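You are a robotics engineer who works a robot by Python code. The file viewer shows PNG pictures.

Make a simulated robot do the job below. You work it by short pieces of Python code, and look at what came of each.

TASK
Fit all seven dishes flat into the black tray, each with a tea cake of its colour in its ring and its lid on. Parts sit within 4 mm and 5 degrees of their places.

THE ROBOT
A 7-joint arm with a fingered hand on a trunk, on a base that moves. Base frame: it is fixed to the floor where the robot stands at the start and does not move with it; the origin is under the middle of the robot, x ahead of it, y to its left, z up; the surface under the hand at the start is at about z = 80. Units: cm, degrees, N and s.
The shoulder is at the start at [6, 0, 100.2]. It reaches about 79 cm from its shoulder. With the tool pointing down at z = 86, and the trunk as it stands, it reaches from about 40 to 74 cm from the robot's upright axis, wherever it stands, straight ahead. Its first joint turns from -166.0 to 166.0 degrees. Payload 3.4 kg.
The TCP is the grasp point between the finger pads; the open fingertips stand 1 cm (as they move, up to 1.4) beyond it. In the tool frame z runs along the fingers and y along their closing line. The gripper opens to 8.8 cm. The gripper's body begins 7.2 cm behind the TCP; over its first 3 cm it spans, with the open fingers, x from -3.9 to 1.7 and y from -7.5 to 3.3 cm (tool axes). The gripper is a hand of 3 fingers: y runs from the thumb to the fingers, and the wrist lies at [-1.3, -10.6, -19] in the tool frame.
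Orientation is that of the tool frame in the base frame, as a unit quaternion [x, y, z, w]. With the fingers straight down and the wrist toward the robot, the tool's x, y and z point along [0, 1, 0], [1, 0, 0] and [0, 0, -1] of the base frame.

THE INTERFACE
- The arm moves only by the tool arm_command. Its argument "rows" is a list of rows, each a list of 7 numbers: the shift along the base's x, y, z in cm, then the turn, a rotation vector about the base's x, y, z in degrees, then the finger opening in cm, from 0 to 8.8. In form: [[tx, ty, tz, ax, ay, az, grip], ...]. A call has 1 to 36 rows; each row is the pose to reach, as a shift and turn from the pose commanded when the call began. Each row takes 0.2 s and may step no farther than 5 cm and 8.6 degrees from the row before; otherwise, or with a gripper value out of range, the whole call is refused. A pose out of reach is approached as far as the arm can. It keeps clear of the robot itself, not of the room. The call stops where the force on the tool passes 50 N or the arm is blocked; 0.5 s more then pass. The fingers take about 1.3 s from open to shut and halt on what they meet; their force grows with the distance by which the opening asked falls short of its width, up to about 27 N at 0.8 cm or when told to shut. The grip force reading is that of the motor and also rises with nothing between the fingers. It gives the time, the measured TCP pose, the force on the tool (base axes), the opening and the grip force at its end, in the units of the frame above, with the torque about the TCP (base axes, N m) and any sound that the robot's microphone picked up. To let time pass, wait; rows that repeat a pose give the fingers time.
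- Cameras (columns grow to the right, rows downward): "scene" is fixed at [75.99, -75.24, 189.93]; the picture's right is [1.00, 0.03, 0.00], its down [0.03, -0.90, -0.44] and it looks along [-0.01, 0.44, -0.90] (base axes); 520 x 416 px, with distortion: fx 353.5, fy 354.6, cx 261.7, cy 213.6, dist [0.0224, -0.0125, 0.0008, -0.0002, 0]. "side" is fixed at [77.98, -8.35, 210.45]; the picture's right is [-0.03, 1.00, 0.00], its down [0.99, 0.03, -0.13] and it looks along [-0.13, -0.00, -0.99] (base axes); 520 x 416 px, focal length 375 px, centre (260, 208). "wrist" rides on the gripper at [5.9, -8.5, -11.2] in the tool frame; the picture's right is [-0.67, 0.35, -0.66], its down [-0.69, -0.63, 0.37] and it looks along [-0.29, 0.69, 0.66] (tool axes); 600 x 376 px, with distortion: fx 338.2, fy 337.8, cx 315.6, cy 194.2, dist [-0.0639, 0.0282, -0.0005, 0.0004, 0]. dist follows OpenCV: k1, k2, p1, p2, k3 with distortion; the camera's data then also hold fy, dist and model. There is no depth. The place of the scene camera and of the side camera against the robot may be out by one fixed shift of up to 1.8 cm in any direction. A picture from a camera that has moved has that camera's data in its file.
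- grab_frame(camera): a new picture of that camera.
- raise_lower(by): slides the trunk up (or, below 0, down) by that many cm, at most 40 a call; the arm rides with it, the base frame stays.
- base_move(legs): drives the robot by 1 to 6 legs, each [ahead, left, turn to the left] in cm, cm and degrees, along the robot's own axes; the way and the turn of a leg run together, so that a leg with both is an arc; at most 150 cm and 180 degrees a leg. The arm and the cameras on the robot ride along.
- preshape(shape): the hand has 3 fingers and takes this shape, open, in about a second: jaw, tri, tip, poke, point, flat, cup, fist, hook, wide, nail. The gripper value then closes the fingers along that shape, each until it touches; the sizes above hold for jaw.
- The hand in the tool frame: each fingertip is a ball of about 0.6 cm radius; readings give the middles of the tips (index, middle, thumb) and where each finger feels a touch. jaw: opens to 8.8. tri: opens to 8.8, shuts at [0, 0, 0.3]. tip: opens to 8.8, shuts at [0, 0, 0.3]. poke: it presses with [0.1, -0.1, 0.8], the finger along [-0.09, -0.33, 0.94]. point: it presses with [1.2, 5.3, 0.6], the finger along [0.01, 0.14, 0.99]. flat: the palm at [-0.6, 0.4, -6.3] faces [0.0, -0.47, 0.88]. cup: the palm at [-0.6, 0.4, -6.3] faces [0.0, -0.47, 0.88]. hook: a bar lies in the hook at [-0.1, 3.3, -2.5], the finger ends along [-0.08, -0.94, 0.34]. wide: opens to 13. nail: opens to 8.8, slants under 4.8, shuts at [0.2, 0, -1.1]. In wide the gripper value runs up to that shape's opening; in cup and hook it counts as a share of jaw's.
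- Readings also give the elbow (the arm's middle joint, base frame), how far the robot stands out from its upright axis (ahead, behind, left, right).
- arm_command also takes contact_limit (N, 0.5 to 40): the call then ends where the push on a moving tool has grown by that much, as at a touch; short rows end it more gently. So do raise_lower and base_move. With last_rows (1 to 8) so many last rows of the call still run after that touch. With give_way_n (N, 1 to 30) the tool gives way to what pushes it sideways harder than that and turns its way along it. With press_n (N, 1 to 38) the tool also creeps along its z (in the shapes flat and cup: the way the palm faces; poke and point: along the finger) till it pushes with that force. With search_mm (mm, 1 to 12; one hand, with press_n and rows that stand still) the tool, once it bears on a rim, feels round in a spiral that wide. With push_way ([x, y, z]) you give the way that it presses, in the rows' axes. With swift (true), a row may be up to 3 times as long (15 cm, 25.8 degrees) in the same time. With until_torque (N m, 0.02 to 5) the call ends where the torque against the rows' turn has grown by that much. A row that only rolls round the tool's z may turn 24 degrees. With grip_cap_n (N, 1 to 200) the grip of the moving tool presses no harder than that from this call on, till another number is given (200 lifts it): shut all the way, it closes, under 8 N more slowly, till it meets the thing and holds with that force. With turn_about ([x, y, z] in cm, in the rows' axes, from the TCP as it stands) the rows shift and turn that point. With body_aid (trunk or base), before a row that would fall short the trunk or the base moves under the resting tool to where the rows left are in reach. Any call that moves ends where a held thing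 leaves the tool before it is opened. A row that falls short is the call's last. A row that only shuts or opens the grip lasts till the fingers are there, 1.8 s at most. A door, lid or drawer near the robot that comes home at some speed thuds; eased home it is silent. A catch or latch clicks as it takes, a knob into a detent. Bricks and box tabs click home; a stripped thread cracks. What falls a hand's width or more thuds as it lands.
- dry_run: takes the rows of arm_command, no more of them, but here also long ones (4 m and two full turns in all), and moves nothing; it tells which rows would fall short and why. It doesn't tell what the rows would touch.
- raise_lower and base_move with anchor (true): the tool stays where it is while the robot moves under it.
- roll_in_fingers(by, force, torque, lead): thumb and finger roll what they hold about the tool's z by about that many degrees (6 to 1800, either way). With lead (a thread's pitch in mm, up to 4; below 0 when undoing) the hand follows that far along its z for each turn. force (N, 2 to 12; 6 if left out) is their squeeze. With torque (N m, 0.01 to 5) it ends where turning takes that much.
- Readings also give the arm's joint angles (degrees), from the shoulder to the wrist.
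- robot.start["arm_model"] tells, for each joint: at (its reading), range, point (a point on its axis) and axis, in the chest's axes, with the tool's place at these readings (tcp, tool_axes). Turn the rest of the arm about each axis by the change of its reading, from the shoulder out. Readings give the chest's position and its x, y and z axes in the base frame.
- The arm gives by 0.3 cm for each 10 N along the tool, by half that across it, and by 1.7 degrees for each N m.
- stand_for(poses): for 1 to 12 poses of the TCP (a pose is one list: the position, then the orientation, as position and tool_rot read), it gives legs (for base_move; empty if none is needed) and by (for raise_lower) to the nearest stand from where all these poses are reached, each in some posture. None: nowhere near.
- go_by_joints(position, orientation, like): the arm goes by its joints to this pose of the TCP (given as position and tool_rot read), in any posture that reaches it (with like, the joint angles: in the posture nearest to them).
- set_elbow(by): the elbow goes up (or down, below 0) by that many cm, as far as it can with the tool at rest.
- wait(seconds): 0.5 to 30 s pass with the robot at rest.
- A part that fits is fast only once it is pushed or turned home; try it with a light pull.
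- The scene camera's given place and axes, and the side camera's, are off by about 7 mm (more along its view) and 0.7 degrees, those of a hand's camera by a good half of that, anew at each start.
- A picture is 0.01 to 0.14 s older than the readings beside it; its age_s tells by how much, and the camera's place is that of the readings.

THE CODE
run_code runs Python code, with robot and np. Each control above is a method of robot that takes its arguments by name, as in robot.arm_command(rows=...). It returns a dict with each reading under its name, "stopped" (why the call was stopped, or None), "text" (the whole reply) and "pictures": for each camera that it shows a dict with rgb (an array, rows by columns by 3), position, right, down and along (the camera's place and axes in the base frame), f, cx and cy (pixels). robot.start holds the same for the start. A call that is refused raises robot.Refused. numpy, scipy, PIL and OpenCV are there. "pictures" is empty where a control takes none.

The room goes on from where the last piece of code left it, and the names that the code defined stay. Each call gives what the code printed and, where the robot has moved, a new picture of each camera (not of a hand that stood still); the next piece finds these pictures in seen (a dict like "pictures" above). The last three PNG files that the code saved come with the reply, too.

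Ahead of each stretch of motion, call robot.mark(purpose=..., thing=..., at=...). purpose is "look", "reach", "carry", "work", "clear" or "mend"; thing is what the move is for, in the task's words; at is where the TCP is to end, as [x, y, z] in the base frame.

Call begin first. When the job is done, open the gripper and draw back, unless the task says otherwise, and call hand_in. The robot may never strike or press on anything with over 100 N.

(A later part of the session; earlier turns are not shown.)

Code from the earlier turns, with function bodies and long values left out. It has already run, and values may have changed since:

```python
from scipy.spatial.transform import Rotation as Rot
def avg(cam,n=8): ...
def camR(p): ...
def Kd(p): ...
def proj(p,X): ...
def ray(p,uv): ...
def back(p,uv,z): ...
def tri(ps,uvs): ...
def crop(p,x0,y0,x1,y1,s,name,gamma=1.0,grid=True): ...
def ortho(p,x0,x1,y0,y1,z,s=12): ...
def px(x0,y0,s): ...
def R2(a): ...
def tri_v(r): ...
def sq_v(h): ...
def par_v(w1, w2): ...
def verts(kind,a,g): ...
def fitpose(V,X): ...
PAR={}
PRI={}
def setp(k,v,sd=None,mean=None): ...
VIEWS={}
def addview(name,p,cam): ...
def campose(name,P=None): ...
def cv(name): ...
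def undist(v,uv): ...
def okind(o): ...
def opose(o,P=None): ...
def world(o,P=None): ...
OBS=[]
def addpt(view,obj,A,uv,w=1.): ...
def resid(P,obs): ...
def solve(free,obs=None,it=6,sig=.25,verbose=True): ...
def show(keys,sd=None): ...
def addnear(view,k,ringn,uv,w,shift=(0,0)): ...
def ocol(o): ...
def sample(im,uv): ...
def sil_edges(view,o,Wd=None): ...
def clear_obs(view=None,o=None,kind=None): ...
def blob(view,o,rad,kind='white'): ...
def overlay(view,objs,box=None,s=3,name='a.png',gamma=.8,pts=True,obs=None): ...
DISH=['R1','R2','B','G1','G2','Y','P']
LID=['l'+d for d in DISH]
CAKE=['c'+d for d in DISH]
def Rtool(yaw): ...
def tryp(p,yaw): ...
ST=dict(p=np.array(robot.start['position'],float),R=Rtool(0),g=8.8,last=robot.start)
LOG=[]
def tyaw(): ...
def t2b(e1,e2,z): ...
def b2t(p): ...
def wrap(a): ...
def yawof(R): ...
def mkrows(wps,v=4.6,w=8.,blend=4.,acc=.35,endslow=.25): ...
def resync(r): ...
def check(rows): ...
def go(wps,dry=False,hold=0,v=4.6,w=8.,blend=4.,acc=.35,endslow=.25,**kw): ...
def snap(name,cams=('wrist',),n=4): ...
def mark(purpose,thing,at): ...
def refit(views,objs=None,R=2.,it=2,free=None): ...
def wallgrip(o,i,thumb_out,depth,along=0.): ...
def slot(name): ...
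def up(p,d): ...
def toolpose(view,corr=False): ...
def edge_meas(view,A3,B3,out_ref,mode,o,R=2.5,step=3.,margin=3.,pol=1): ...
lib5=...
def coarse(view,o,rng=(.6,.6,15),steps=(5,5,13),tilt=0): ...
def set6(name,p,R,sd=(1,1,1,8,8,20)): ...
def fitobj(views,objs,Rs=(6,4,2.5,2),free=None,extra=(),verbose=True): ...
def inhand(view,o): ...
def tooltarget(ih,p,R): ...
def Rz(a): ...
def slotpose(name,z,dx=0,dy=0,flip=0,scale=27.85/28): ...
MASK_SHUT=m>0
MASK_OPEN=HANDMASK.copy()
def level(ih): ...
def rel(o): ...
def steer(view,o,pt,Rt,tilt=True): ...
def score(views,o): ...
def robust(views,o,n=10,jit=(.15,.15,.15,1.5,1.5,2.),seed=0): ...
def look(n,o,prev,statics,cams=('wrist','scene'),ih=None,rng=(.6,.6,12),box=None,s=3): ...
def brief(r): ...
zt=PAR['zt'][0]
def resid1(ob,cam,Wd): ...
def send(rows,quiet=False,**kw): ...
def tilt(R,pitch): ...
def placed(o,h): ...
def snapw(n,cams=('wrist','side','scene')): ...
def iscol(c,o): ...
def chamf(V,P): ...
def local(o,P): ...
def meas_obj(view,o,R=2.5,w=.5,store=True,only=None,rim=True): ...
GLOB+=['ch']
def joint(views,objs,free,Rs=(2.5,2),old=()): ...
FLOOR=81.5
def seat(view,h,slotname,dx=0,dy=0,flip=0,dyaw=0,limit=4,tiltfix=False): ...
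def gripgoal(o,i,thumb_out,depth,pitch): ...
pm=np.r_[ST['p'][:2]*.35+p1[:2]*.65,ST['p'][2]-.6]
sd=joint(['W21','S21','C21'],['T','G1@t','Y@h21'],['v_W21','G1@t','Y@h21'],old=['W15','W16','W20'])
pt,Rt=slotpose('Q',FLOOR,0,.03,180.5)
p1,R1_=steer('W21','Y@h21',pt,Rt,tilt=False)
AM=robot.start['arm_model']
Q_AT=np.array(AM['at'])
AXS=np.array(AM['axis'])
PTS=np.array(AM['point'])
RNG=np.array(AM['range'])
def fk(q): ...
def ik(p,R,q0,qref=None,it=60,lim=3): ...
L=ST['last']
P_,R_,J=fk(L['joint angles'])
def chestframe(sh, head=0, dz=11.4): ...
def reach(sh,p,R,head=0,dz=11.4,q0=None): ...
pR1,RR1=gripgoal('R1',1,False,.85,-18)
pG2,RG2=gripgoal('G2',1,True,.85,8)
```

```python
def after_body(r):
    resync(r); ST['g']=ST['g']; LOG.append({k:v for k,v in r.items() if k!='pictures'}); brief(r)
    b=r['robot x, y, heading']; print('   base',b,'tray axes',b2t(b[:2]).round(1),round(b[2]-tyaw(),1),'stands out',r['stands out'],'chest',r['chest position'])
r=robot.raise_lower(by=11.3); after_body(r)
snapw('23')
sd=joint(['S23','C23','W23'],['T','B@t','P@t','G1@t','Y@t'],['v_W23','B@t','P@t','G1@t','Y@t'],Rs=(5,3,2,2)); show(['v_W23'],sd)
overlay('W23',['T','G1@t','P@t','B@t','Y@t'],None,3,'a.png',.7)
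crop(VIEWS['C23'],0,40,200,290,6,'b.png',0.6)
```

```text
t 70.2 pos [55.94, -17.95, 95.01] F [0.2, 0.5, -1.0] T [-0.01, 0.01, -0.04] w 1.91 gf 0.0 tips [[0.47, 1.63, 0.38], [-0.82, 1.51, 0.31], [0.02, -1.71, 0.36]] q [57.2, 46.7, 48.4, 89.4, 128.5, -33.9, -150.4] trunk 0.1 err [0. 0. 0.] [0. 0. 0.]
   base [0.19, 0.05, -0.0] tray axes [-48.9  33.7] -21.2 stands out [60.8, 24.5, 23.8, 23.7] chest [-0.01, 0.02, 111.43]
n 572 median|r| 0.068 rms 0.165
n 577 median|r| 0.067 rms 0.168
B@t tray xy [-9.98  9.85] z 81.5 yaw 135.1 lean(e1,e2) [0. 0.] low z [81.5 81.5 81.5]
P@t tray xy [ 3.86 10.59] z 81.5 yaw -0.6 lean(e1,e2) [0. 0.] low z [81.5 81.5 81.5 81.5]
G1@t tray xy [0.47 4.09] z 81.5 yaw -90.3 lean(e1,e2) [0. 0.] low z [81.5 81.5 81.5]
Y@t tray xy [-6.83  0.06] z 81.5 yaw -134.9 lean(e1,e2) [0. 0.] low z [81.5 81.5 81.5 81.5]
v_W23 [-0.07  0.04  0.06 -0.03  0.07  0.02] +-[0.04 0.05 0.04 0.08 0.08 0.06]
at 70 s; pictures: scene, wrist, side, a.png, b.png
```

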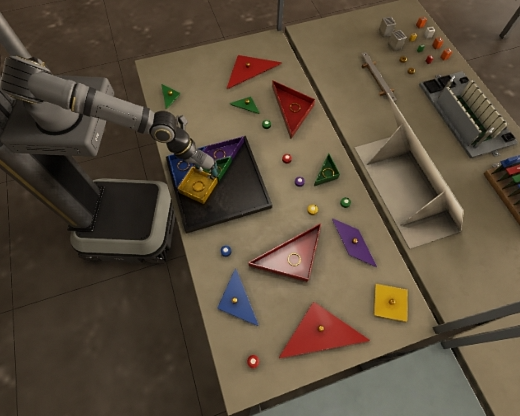

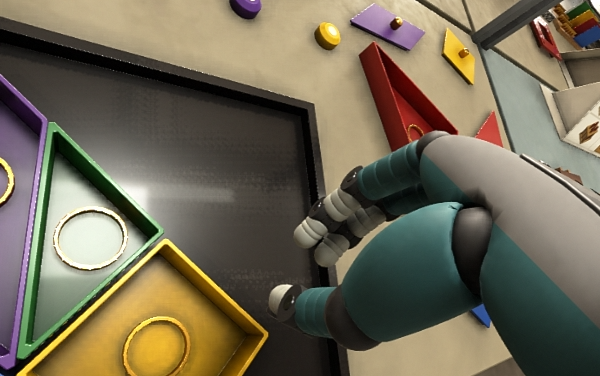

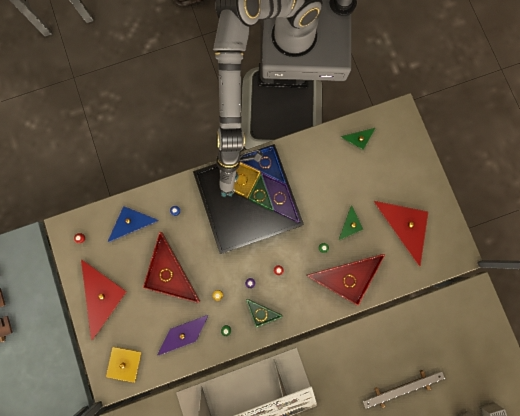

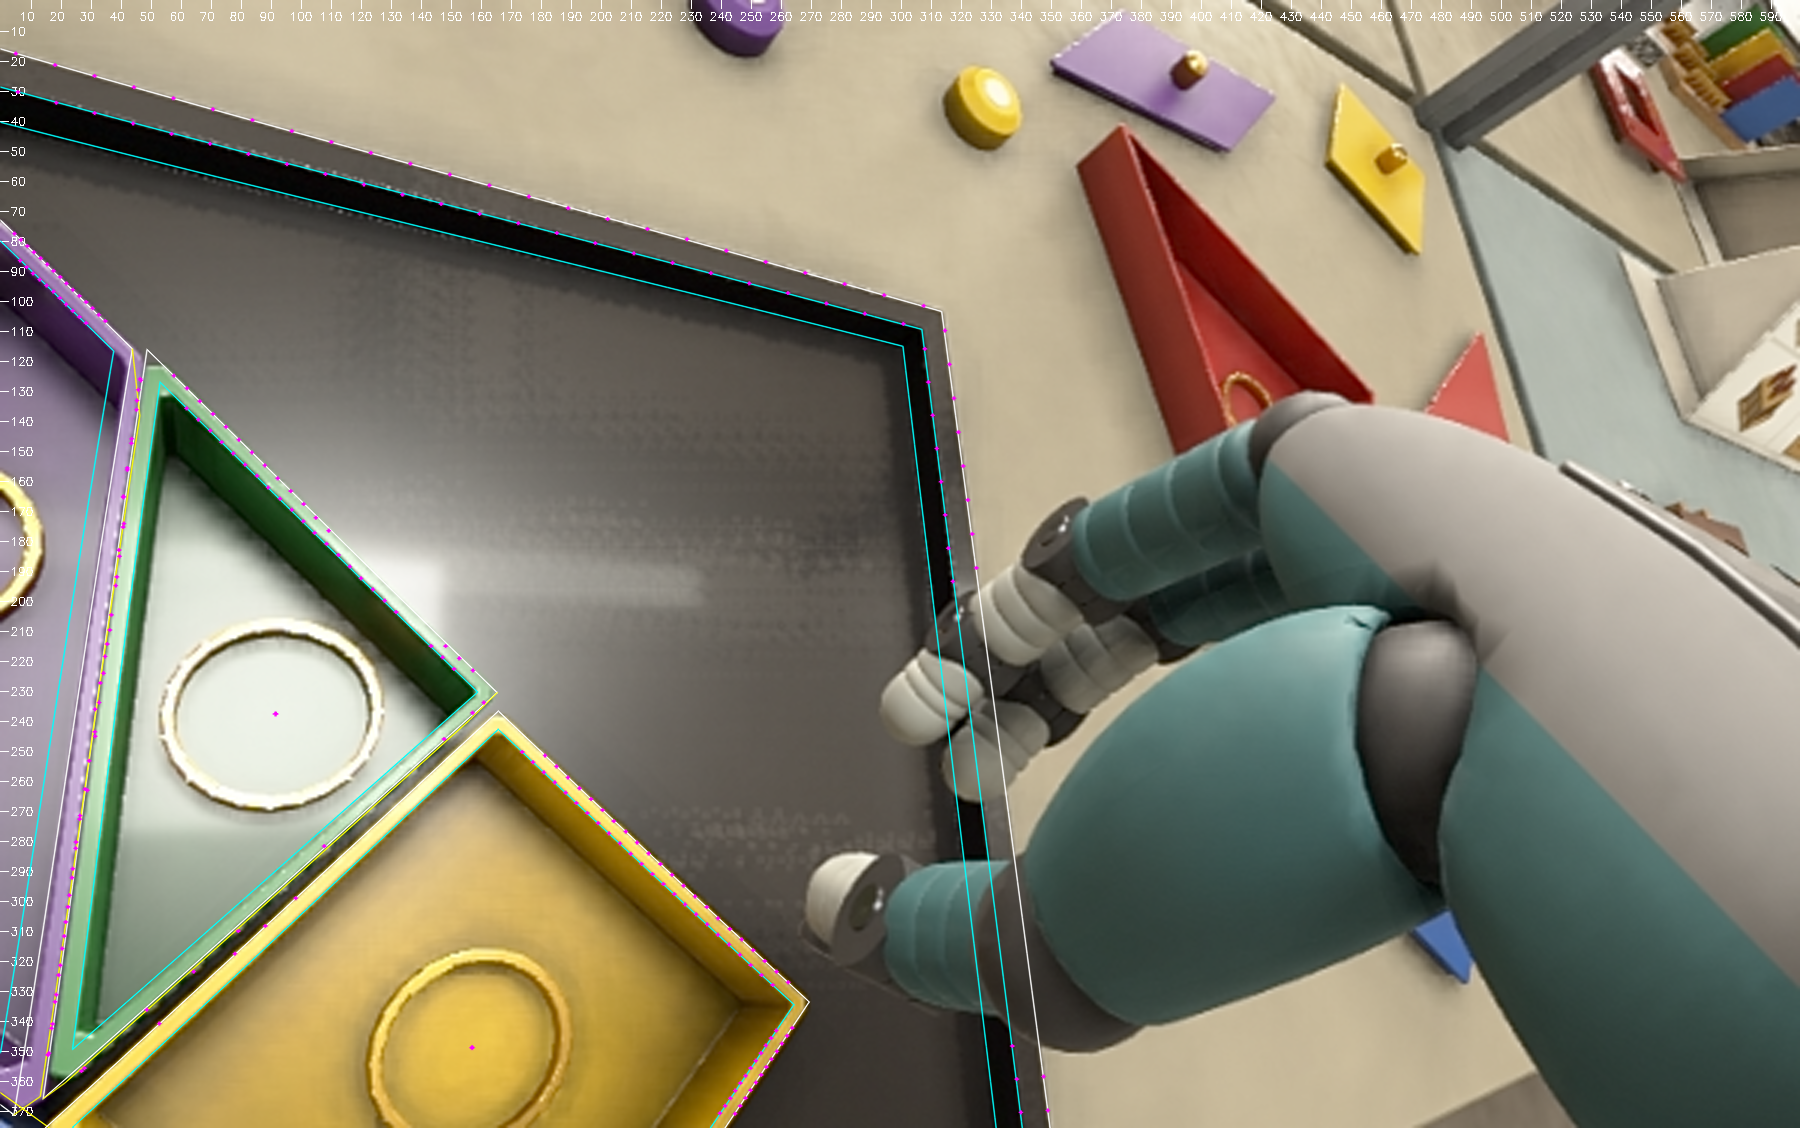

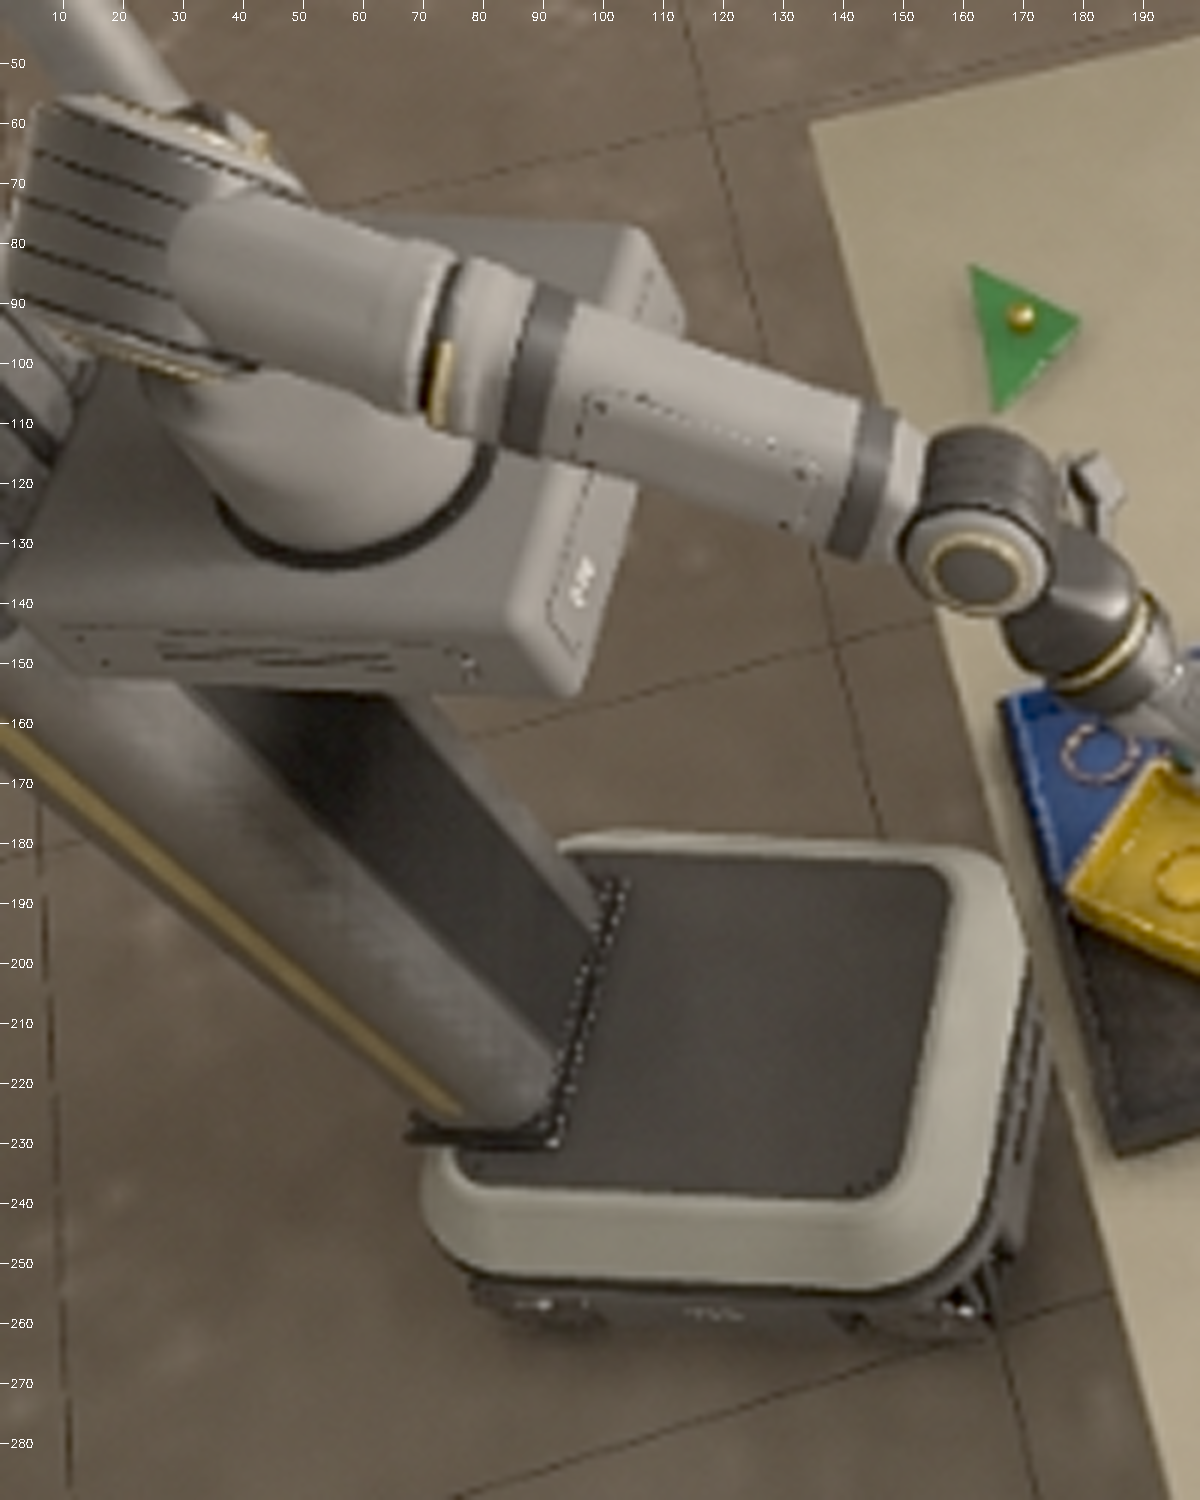

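```python
print('column foot',back(cv('C23'),[(92,229.5),(103,186)],27).round(1))
def arcleg(e1,e2,head=0):
    b=ST['last']['robot x, y, heading']; th=wrap(tyaw()+head-b[2]); d=R2(-b[2])@(t2b(e1,e2,0)[:2]-b[:2]); t=np.radians(th)
    M=np.eye(2) if abs(t)<1e-4 else np.array([[np.sin(t),-(1-np.cos(t))],[1-np.cos(t),np.sin(t)]])/t
    a=np.linalg.solve(M,d); return [round(float(a[0]),2),round(float(a[1]),2),round(float(th),2)]
leg=arcleg(-20.5,33); print(leg)
mark('reach','large red dish',pR1)
r=robot.base_move(legs=[leg]); after_body(r); print(r['text'][-300:])
snapw('24'); 
overlay('W24',[o for o in DISH+LID+CAKE if o not in('G1','P','B','Y')],None,3,'a.png',.7)
```

```text
column foot [[ -9.1 -12.8  27. ]
 [ -9.6  11.6  27. ]]
[28.23, 4.57, 21.23]
t 72.4 pos [84.38, 13.26, 95.0] F [-0.3, -0.3, 0.5] T [0.01, 0.0, -0.02] w 1.91 gf 0.0 tips [[0.47, 1.63, 0.38], [-0.82, 1.51, 0.31], [0.02, -1.71, 0.36]] q [57.2, 46.8, 48.3, 89.2, 128.5, -33.9, -150.4] trunk 0.3 err [0. 0. 0.] [0. 0. 0.]
   base [25.35, 9.59, 21.6] tray axes [-22.   33.5] 0.4 stands out [60.9, 26.1, 28.0, 24.8] chest [25.57, 9.45, 111.4]
.2, 128.5, -33.9, -150.4]
elbow: [49.39, 1.69, 127.61]
trunk travel left (down, up): [-58.7, 0.3]
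robot x, y, heading: [25.35, 9.59, 21.6]
stands out: [60.9, 26.1, 28.0, 24.8]
chest position: [25.57, 9.45, 111.4]
chest axes: [[0.9307, 0.3659, -0.0001], [-0.3659, 0.9307, -0.0001], [0.0, 0.0001, 1.0]]
at 72 s; pictures: scene, wrist, side, a.png
```

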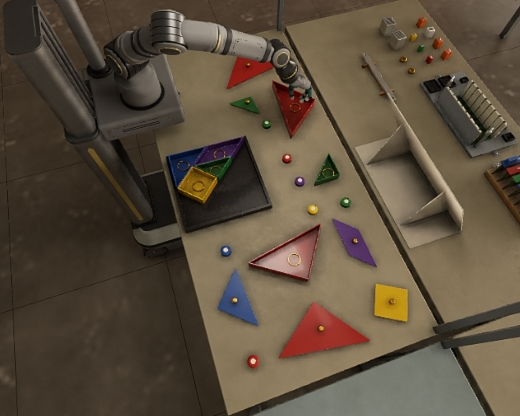

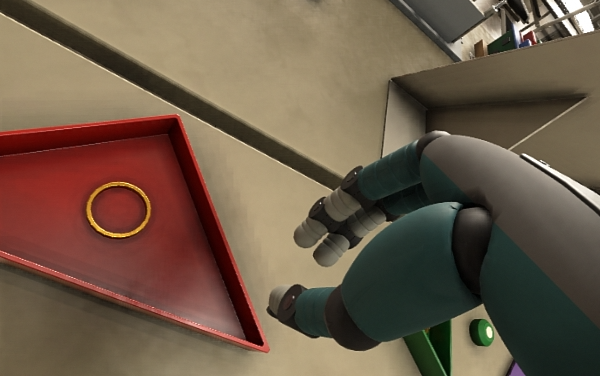

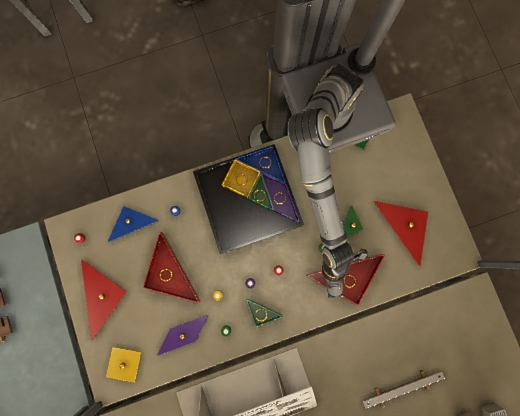

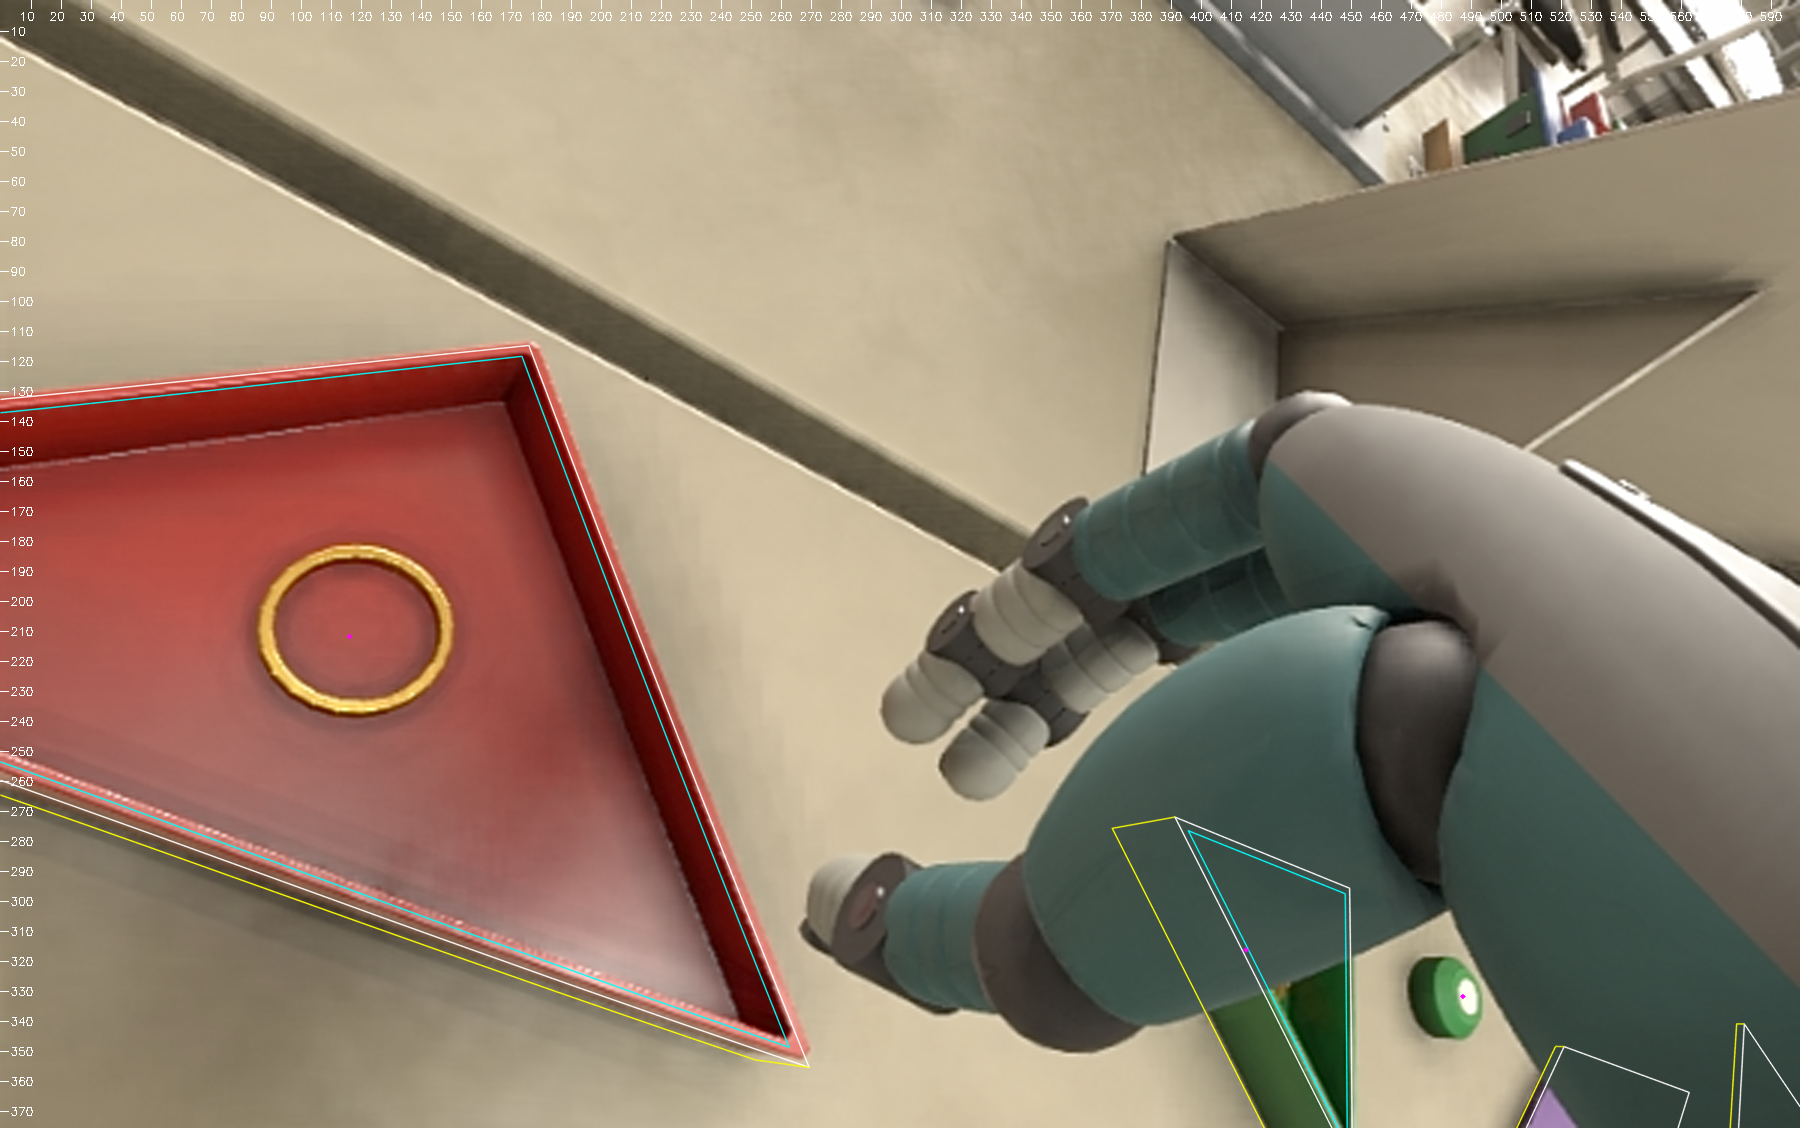

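```python
HANDMASK=MASK_OPEN
fitobj(['W24'],['R1','G2'],(6,4,2.5,2),free=['v_W24']); show(['v_W24'])
pg,Rg=gripgoal('R1',1,False,.85,-18)
p,R=opose('R1'); ihR=(Rg.T@(p-pg),Rg.T@R)
pt,Rt=tooltarget(ihR,*slotpose('Lb',zt+2.44+1.2,.5,-1.2)); Rt=Rz(4)@Rt
print(wrap(yawof(ST['R'])-tyaw()),wrap(yawof(Rg)-tyaw()),wrap(yawof(Rt)-tyaw()),b2t(pt))
Rm=tilt(Rtool(tyaw()-112),-14)
wps=[(np.r_[(ST['p'][:2]+pg[:2])/2,92],Rm,2.3),(up(pg,6),Rg,2.6),(up(pg,3.5),Rg,2.6)]
rows=go(wps,dry=True)
def longrows(wps):
    out=[]
    for p,R,g in wps: out.append([*(np.array(p)-ST['p']),*np.degrees(Rot.from_matrix(R@ST['R'].T).as_rotvec()),g])
    return out
print(check(longrows([w[:3] for w in wps]+[(pg,Rg,2.6),(up(pg,9),Rg,0),(np.r_[(pg[:2]+pt[:2])/2,92],tilt(Rtool(tyaw()-135),-18),0),(np.r_[pt[:2],92],Rt,0),(up(pt,-2.5),Rt,0)])))
```

```text
n 131 median|r| 0.063 rms 0.143
v_W24 [ 0.13  0.22 -0.42 -0.01  0.3  -0.03] 
-18.293259305830247 175.88870866018186 -85.99999999999999 [  0.5        -15.10579964]
24 every row is in reach
every row is in reach
at 72 s; pictures: scene, wrist, side
```

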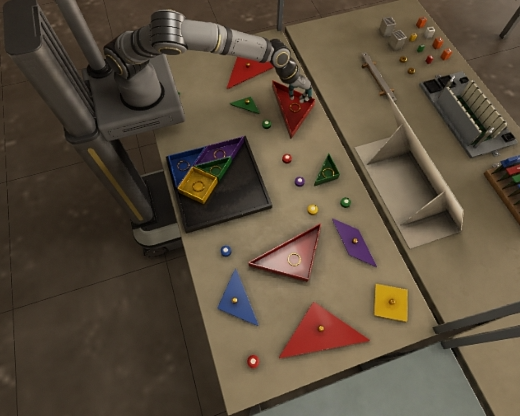

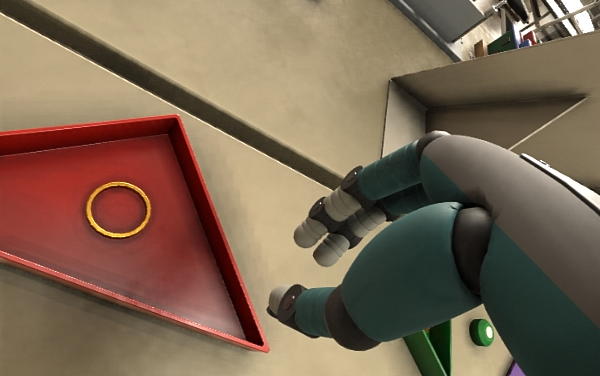

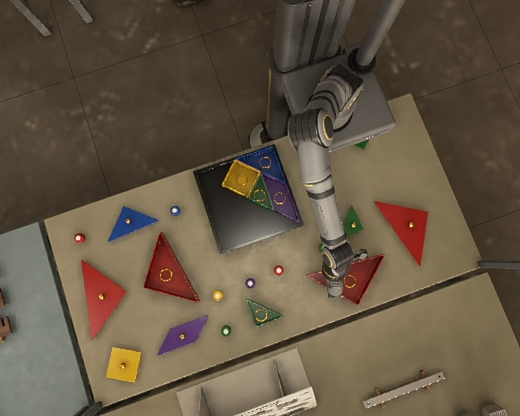

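```python
r=go(wps,hold=1)
snapw('25')
fitobj(['W25'],['R1','lG2','G2'],(7,4,2.5,2),free=['v_W25']); show(['v_W25'])
overlay('W25',['R1','lG2','G2','T','P@t','cG1','cR1'],None,3,'a.png',.7)
```

```text
t 77.6 pos [79.42, 19.97, 86.18] F [-0.2, 0.4, -0.1] T [0.0, -0.02, -0.03] w 2.41 gf 0.1 tips [[0.5, 1.8, 0.31], [-0.91, 1.85, 0.29], [-0.08, -1.93, 0.32]] q [29.9, 69.1, 40.3, 59.0, 141.8, -83.7, 11.3] trunk 0.3 err [ 0.08  0.01 -0.07] [-0.3  0.1  0. ]
n 77 median|r| 0.09 rms 0.135
v_W25 [ 0.21 -0.04  0.03  0.01 -0.04 -0.01]
at 78 s; pictures: scene, wrist, side, a.png
```

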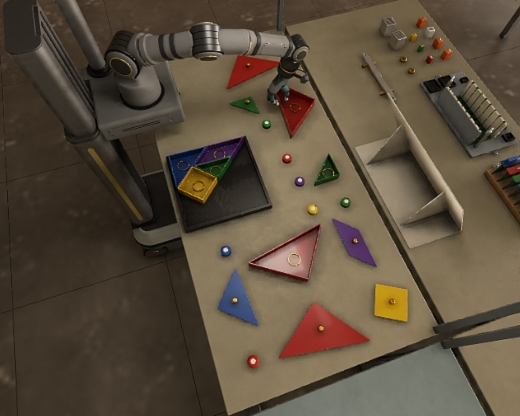

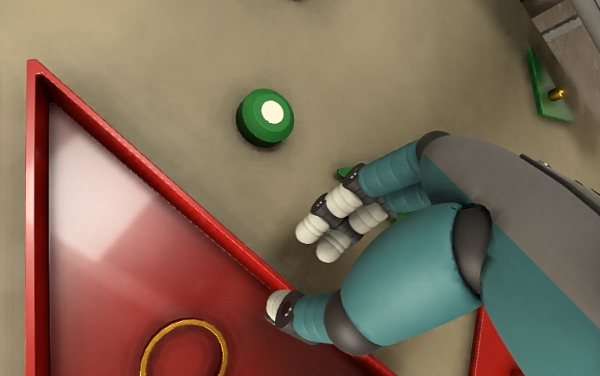

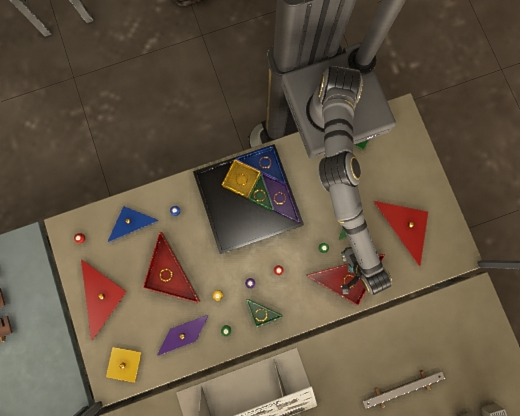

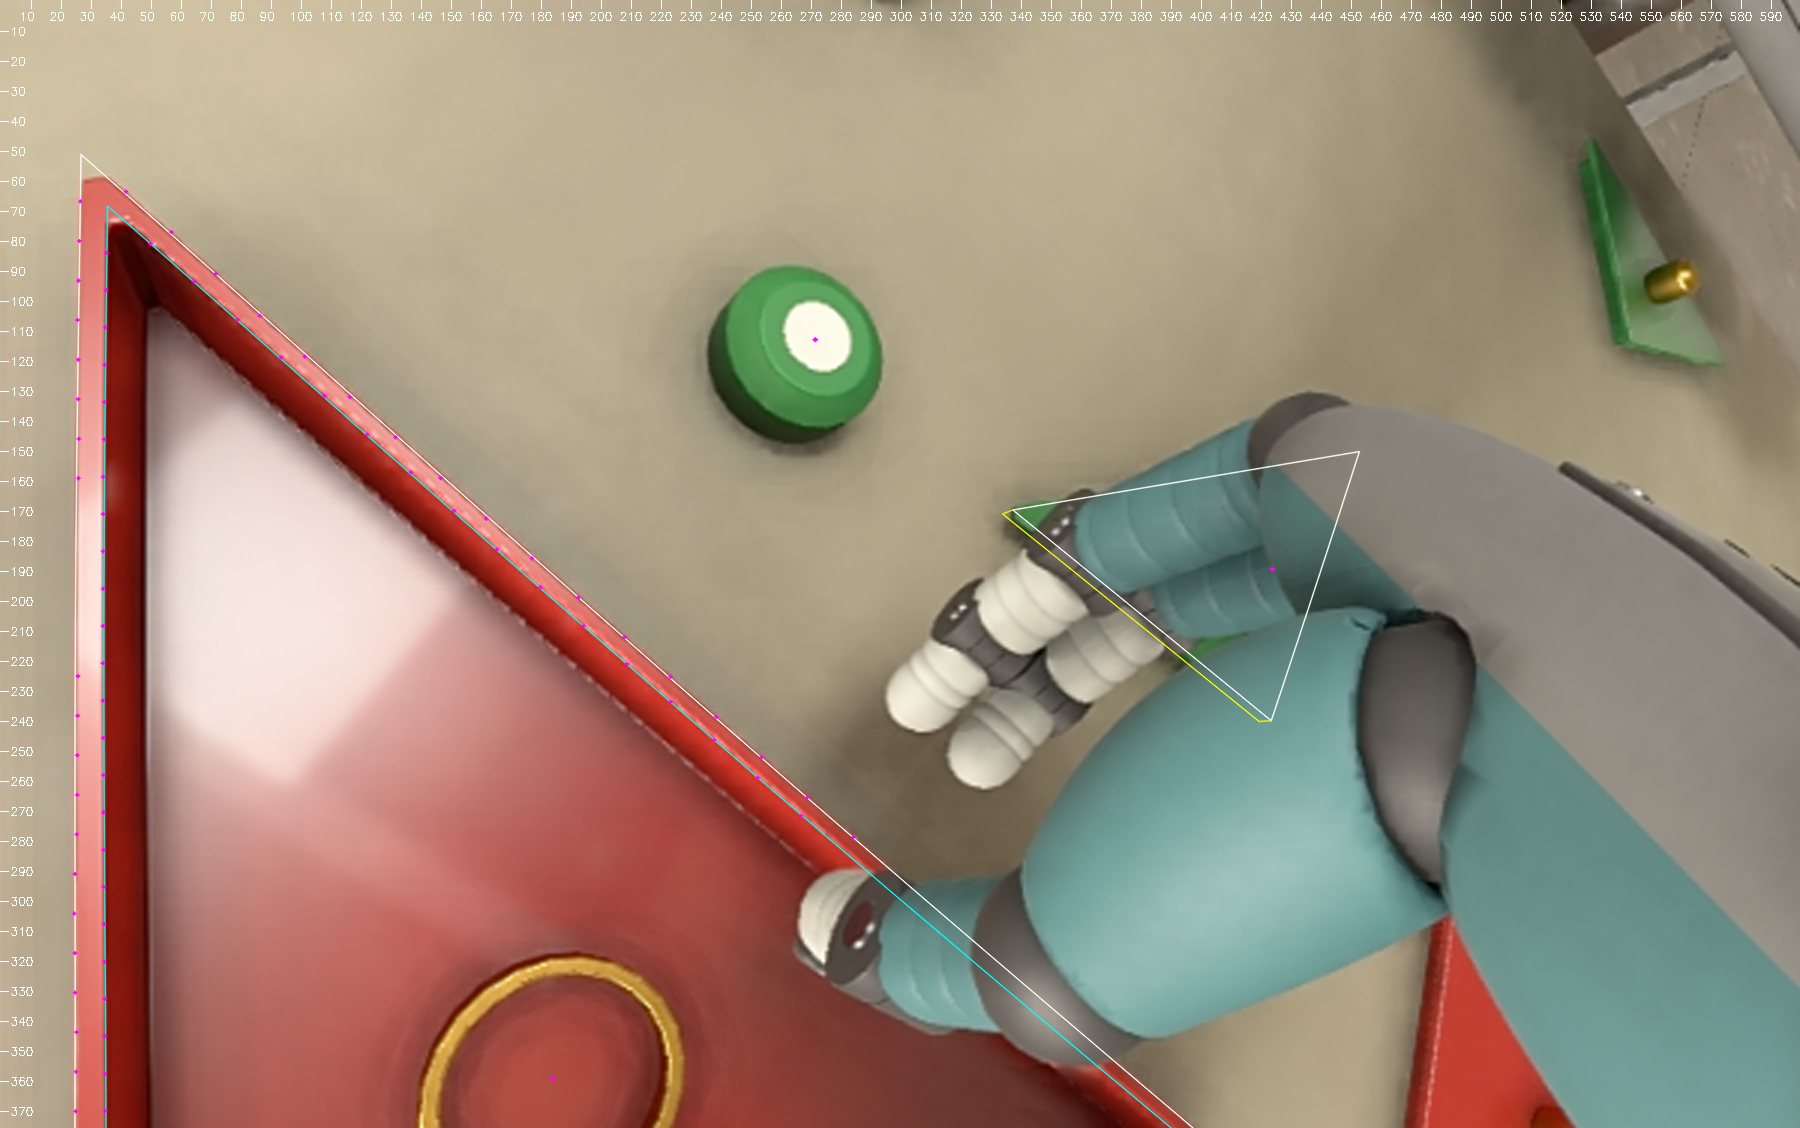

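```python
lib10=r'''
_meas1=meas_obj
def inpoly(V,X,m=0.):
    ok=np.ones(len(X),bool)
    for i in range(len(V)):
        t=V[(i+1)%len(V)]-V[i]; t=t/np.linalg.norm(t); ok&=((X-V[i])@np.array([-t[1],t[0]]))>m
    return ok
def toplane(view,o,uv,z):
    p=cv(view); t,R=opose(o); c=R.T@(p['position']-t); d=ray(p,uv)@R; return c+d*((z-c[2])/d[:,2])[:,None]
def meas_obj(view,o,R=2.5,w=.5,store=True,only=None,rim=True):
    out=_meas1(view,o,R,w,False,only,rim)
    if VIEWS[view]['cam']=='wrist' and okind(o)[0]=='dish' and rim:
        Wd=world(o); p=cv(view); pos=p['position']; Lc=local(o,PAR); n=len(Wd['top']); t,Ro=opose(o); cl=Ro.T@(pos-t); Vi=Lc['itop'][:,:2]
        if np.linalg.norm(pos-t)<30:
            for i in range(n):
                j=(i+1)%n; e=Vi[j]-Vi[i]; e/=np.linalg.norm(e)
                if (cl[:2]-Vi[i])@np.array([-e[1],e[0]])<2.0: continue
                a,b=Wd['ibot'][i],Wd['ibot'][j]; m=(a+b)/2; ref=m+(Wd['ibot'].mean(0)-m)*.3
                if (camR(p)@(ref-pos))[2]<3: continue
                uv=edge_meas(view,a,b,proj(p,ref)[0],'rim',o,R,pol=1)
                if len(uv)>=2:
                    uv=uv[inpoly(Vi,toplane(view,o,uv,PAR['H'][0])[:,:2],.15)]
                    if len(uv)>=2: out.append(dict(view=view,obj=o,kind='edge',A=('ibot',i),B=('ibot',j),uv=uv,n=undist(VIEWS[view],uv),w=w*.35,mode='rim'))
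            if not o.startswith('Y'):
                res=[]; im=VIEWS[view]['rgb']; dr=np.linspace(-.45,.45,37)
                for a in np.radians(np.arange(0,360,12)):
                    X=np.c_[(PAR['rring'][0]+dr)*np.cos(a),(PAR['rring'][0]+dr)*np.sin(a),np.full(37,PAR['hring'][0])]@Ro.T+t
                    c=camR(p)@(X[18]-pos)
                    if c[2]<3 or np.hypot(c[0],c[1])>1.2*c[2]: continue
                    uv=proj(p,X)
                    if uv.min()<1 or uv[:,0].max()>598 or uv[:,1].max()>374 or HANDMASK[int(uv[18,1]),int(uv[18,0])]: continue
                    if not inpoly(Vi,toplane(view,o,uv[[0,18,-1]],PAR['H'][0])[:,:2],.05).all(): continue
                    pr=sample(im,uv); f=np.minimum(pr[:,0],pr[:,1]*1.2)-pr[:,2]*.9; lo=max(f[:4].mean(),f[-4:].mean())
                    if f.max()-lo<35: continue
                    ww=np.clip((f-lo)/(f.max()-lo)-.4,0,.25); res.append((uv*ww[:,None]).sum(0)/ww.sum())
                if len(res)>3: res=np.array(res); out.append(dict(view=view,obj=o,kind='edge',A=('ring',0),B=None,uv=res,n=undist(VIEWS[view],res),w=w*.35,mode='ring'))
    if store: clear_obs(view,o,'edge'); OBS.extend(out)
    return out
_resid0=resid1
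def resid1(ob,cam,Wd):
    if ob.get('mode')!='ring': return _resid0(ob,cam,Wd)
    pos,R=cam; c=Wd['c'][0]; nz=Wd['top'][0]-Wd['bot'][0]; d=np.c_[ob['n'],np.ones(len(ob['n']))]@R
    s=((c-pos)@nz)/(d@nz); X=pos+d*s[:,None]
    return (np.linalg.norm(X-c,axis=1)-PAR['rring'][0])*VIEWS[ob['view']]['f']/s*.85*ob['w']
'''
exec(lib10); setp('rring',1.97,.2); setp('hring',.72,.2); GLOB+=['rring']
STAT={'W0':['Y','T','R1','G2','lG2','lP'],'W1':['G1','P','lG1','lR1','lG2','Y','R1','T'],'W2':['G1','P','lG1','lR1'],'W8':['P','lR1','R1'],'W13':['B'],'W18':['Y','lG2','R1'],'W24':['R1','G2'],'W25':['R1','lG1']}
PRI['dg']=(np.zeros(5),np.ones(5)*.03); PRI['a']=(np.array([27.9]),np.array([.05]))
def glob(it=2):
    global HANDMASK
    hm=HANDMASK; HANDMASK=MASK_OPEN
    for i in range(it):
        for v,os_ in STAT.items():
            for o in os_: meas_obj(v,o,2.5)
        ob=[b for b in OBS if b['obj'] is None or '@' not in b['obj']]
        vs={b['view'] for b in ob}
        sd=solve([k for k in PAR if '@' not in k and (not k.startswith('v_') or k[2:] in vs)],ob,it=4)
    HANDMASK=hm; return sd
T_old=PAR['T'].copy()
sd=glob(); show(['cam_wrist','v_W24','v_W25']+GLOB+['T','R1'],sd); print(T_old)
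overlay('W24',['R1'],(0,80,300,376),4,'a.png',.7); overlay('W8',['P'],(60,100,420,340),4,'b.png',.7)
```

```text
n 5360 median|r| 0.063 rms 0.161
n 5375 median|r| 0.061 rms 0.162
cam_wrist [-0.03 -0.34  0.65  0.24 -0.15 -0.32] +-[0.06 0.05 0.07 0.06 0.04 0.06]
v_W24 [ 0.04  0.12 -0.3   0.04  0.13 -0.01] +-[0.06 0.06 0.05 0.09 0.08 0.07]
v_W25 [ 0.02  0.1  -0.07 -0.04 -0.18 -0.2 ] +-[0.07 0.08 0.06 0.08 0.06 0.07]
shift [ 0.19 -0.19 -0.8 ] +-[0.47 0.5  0.66]
zt [79.93] +-[0.08]
a [27.9] +-[0.05]
g [0.07] +-[0.02]
H [3.16] +-[0.01]
tw [0.28] +-[0.01]
hring [1.] +-[0.03]
gl [0.2] +-[0.02]
hl [1.02] +-[0.02]
tl [0.68] +-[0.03]
hknob [2.] +-[1.]
To [15.01] +-[0.02]
Ti [14.03] +-[0.02]
Th [2.49] +-[0.02]
Tf [1.22] +-[0.07]
hc [1.92] +-[0.04]
bias [ 0.09  0.02 -0.43] +-[0.03 0.03 0.06]
dg [ 0.02 -0.02 -0.    0.   -0.01] +-[0.02 0.02 0.01 0.01 0.01]
biasT [0.5 0.4] +-[0.4 0.4]
tf [0.33] +-[0.02]
ch [0.36 0.15] +-[0.01 0.05]
rring [1.9] +-[0.01]
T [ 58.17 -13.73 -68.92] +-[0.05 0.04 0.08]
R1 [85.02 21.64 16.94] +-[0.07 0.07 0.09]
[ 57.99923664 -13.65707417 -68.77321243]
at 78 s; pictures: a.png, b.png
```

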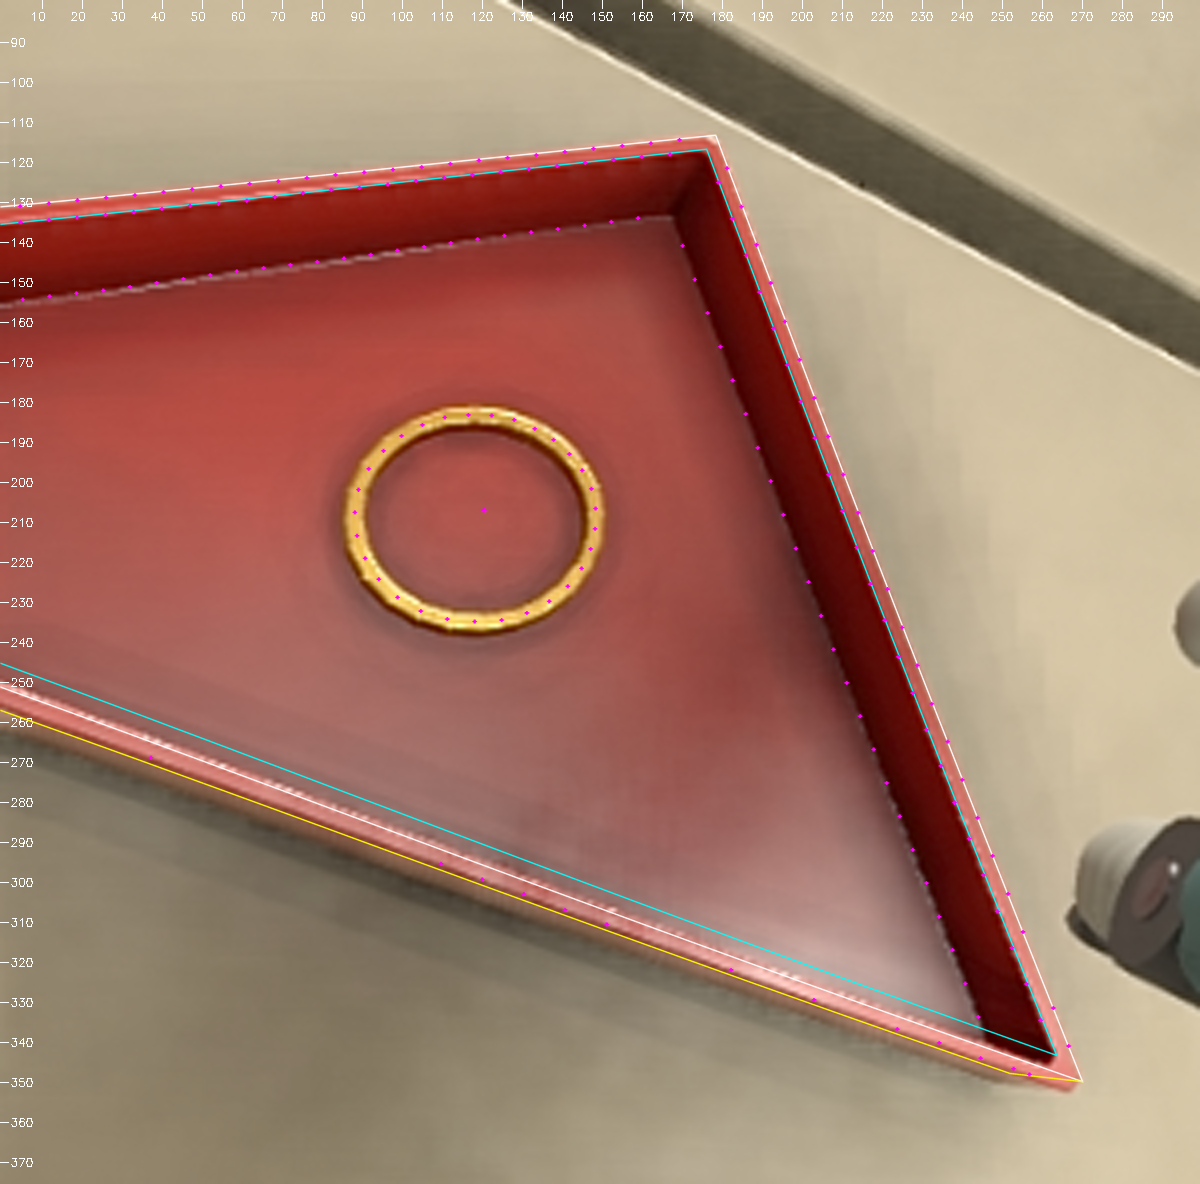

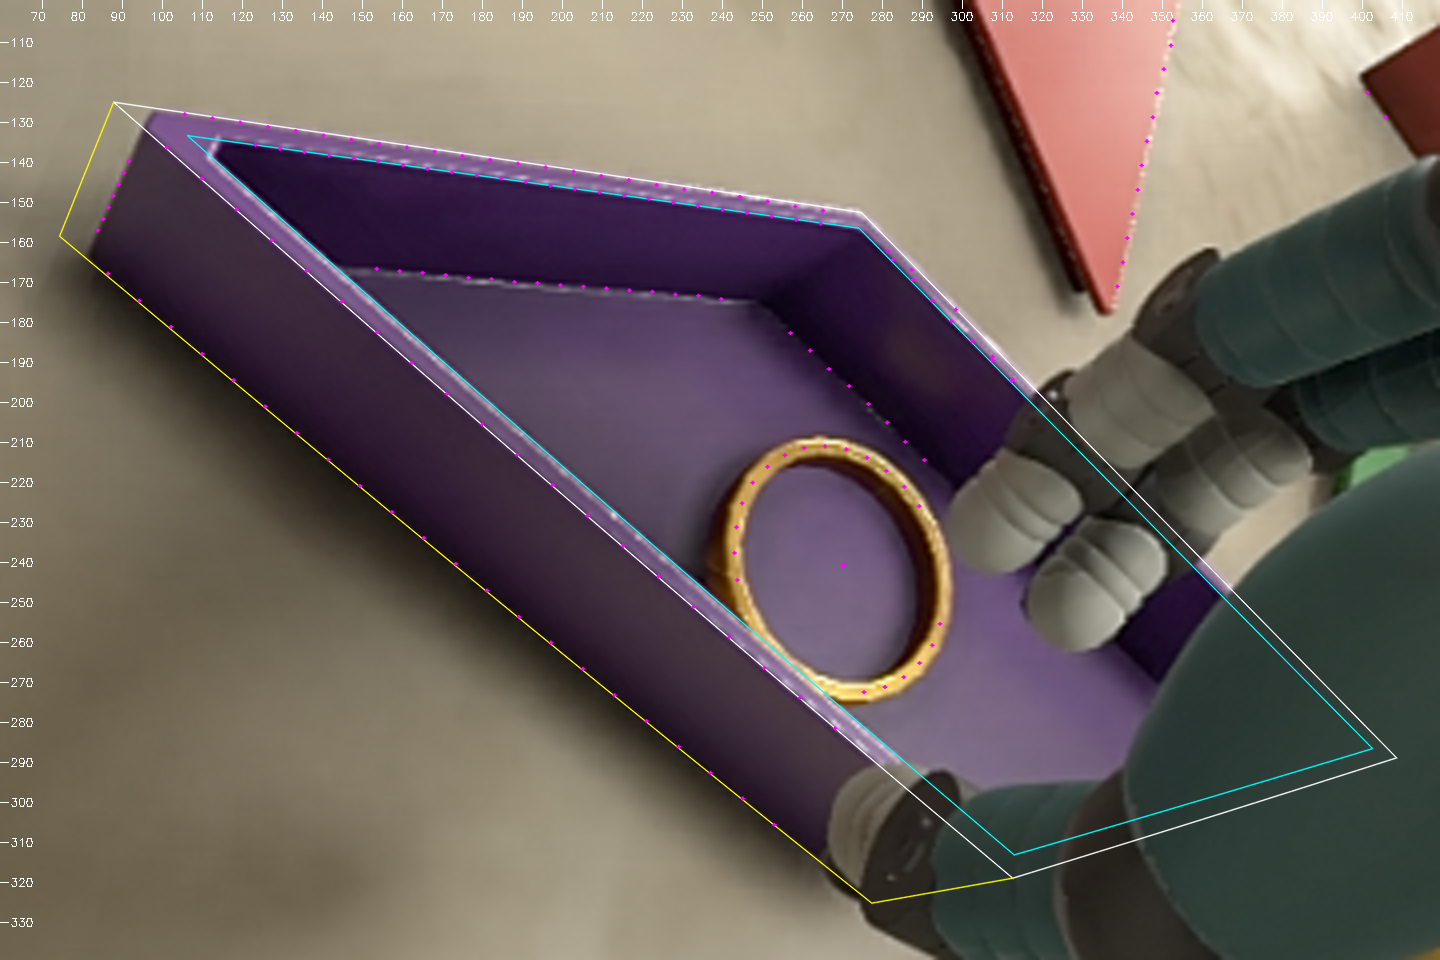

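```python
m0=lib5[lib5.index('def meas_obj'):lib5.index('def resid1')].replace('def meas_obj','def _meas0')
m0=m0.replace("            if nrm@vd>.12: jobs.append((('top',i),('top',j),'rim',1))","""            if nrm@vd>(0. if t=='dish' else .12): jobs.append((('top',i),('top',j),'rim',1))
            if 0<nrm@vd<.25: jobs=[x for x in jobs if x[0]!=('bot',i)]""")
m0=m0.replace("    if wr and rim and t in","    if wr and t=='lid': jobs=[x for x in jobs if x[0][0]=='top']\n    if wr and rim and t in")
exec(m0)
PAR['v_W24'][:]=0; PAR['hl'][0]=.75; setp('tl',.3,.05); PAR['hring'][0]=.8
for v in list(VIEWS):
    if v[0]=='W':
        for o in LID:
            if any(b['view']==v and b['obj']==o for b in OBS):
                HANDMASK=MASK_SHUT if v in('W3','W4','W5','W6','W7','W9','W19') else MASK_OPEN; meas_obj(v,o,2.5)
HANDMASK=MASK_OPEN
clear_obs('W24'); ob=[b for b in OBS if b['obj'] is None or '@' not in b['obj']]
sd=solve([k for k in PAR if '@' not in k and k!='v_W24'],ob,it=4)
fitobj(['W24'],['R1','G2'],(4,3,2.5,2),free=['v_W24']); show(['v_W24'])
sd=glob(3); show(['cam_wrist']+['v_'+v for v in STAT]+GLOB+['T','R1'],sd)
overlay('W24',['R1'],(0,80,300,376),4,'a.png',.7)
print([np.round(r/ob['w'],1) for ob,r in zip(OBS,resid(PAR,OBS)) if ob['kind']=='fix'])
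```

```text
n 4843 median|r| 0.058 rms 0.155
n 222 median|r| 0.045 rms 0.078
v_W24 [-0.18  0.04 -0.09  0.05 -0.1   0.2 ] 
n 5070 median|r| 0.056 rms 0.152
n 5062 median|r| 0.056 rms 0.153
n 5051 median|r| 0.056 rms 0.152
cam_wrist [-0.04 -0.4   0.64  0.3  -0.2  -0.29] +-[0.06 0.05 0.07 0.06 0.05 0.06]
v_W0 [ 0.08 -0.02  0.26 -0.04  0.05  0.09] +-[0.07 0.06 0.06 0.05 0.06 0.05]
v_W1 [-0.02 -0.04  0.02  0.13  0.06 -0.05] +-[0.06 0.06 0.06 0.06 0.06 0.04]
v_W2 [-0.05 -0.02  0.04  0.05 -0.04 -0.13] +-[0.04 0.04 0.04 0.06 0.06 0.04]
v_W8 [-0.03 -0.03 -0.06 -0.02 -0.09 -0.01] +-[0.05 0.05 0.05 0.08 0.08 0.08]
v_W13 [ 0.06 -0.16  0.24 -0.01 -0.01  0.05] +-[0.06 0.07 0.08 0.09 0.09 0.09]
v_W18 [-0.06  0.19 -0.12 -0.15 -0.09 -0.12] +-[0.05 0.05 0.05 0.08 0.07 0.07]
v_W24 [-0.09  0.04 -0.04  0.01 -0.04  0.14] +-[0.06 0.06 0.05 0.08 0.08 0.07]
v_W25 [-0.03  0.04 -0.09 -0.07 -0.01 -0.01] +-[0.07 0.08 0.06 0.08 0.06 0.08]
shift [ 0.21 -0.18 -0.71] +-[0.47 0.5  0.66]
zt [79.96] +-[0.08]
a [27.9] +-[0.05]
g [0.07] +-[0.02]
H [3.15] +-[0.01]
tw [0.28] +-[0.01]
hring [1.] +-[0.03]
gl [0.14] +-[0.02]
hl [0.96] +-[0.03]
tl [0.33] +-[0.04]
hknob [2.] +-[1.]
To [15.03] +-[0.02]
Ti [14.05] +-[0.02]
Th [2.49] +-[0.02]
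Tf [1.22] +-[0.07]
hc [1.94] +-[0.04]
bias [ 0.06  0.01 -0.39] +-[0.03 0.04 0.07]
dg [ 0.01 -0.01 -0.   -0.   -0.  ] +-[0.02 0.02 0.01 0.02 0.01]
biasT [0.5 0.4] +-[0.4 0.4]
tf [0.32] +-[0.02]
ch [0.36 0.13] +-[0.01 0.05]
rring [1.9] +-[0.01]
T [ 58.18 -13.74 -68.93] +-[0.05 0.04 0.08]
R1 [85.05 21.59 17.04] +-[0.07 0.07 0.1 ]
[array([-1.5, -1.6]), array([-1.3, -1.2]), array([ 0.6, -1.1]), array([ 0.9, -0.9]), array([-0.3,  1.8]), array([1.4, 0.5])]
at 78 s; pictures: a.png
```

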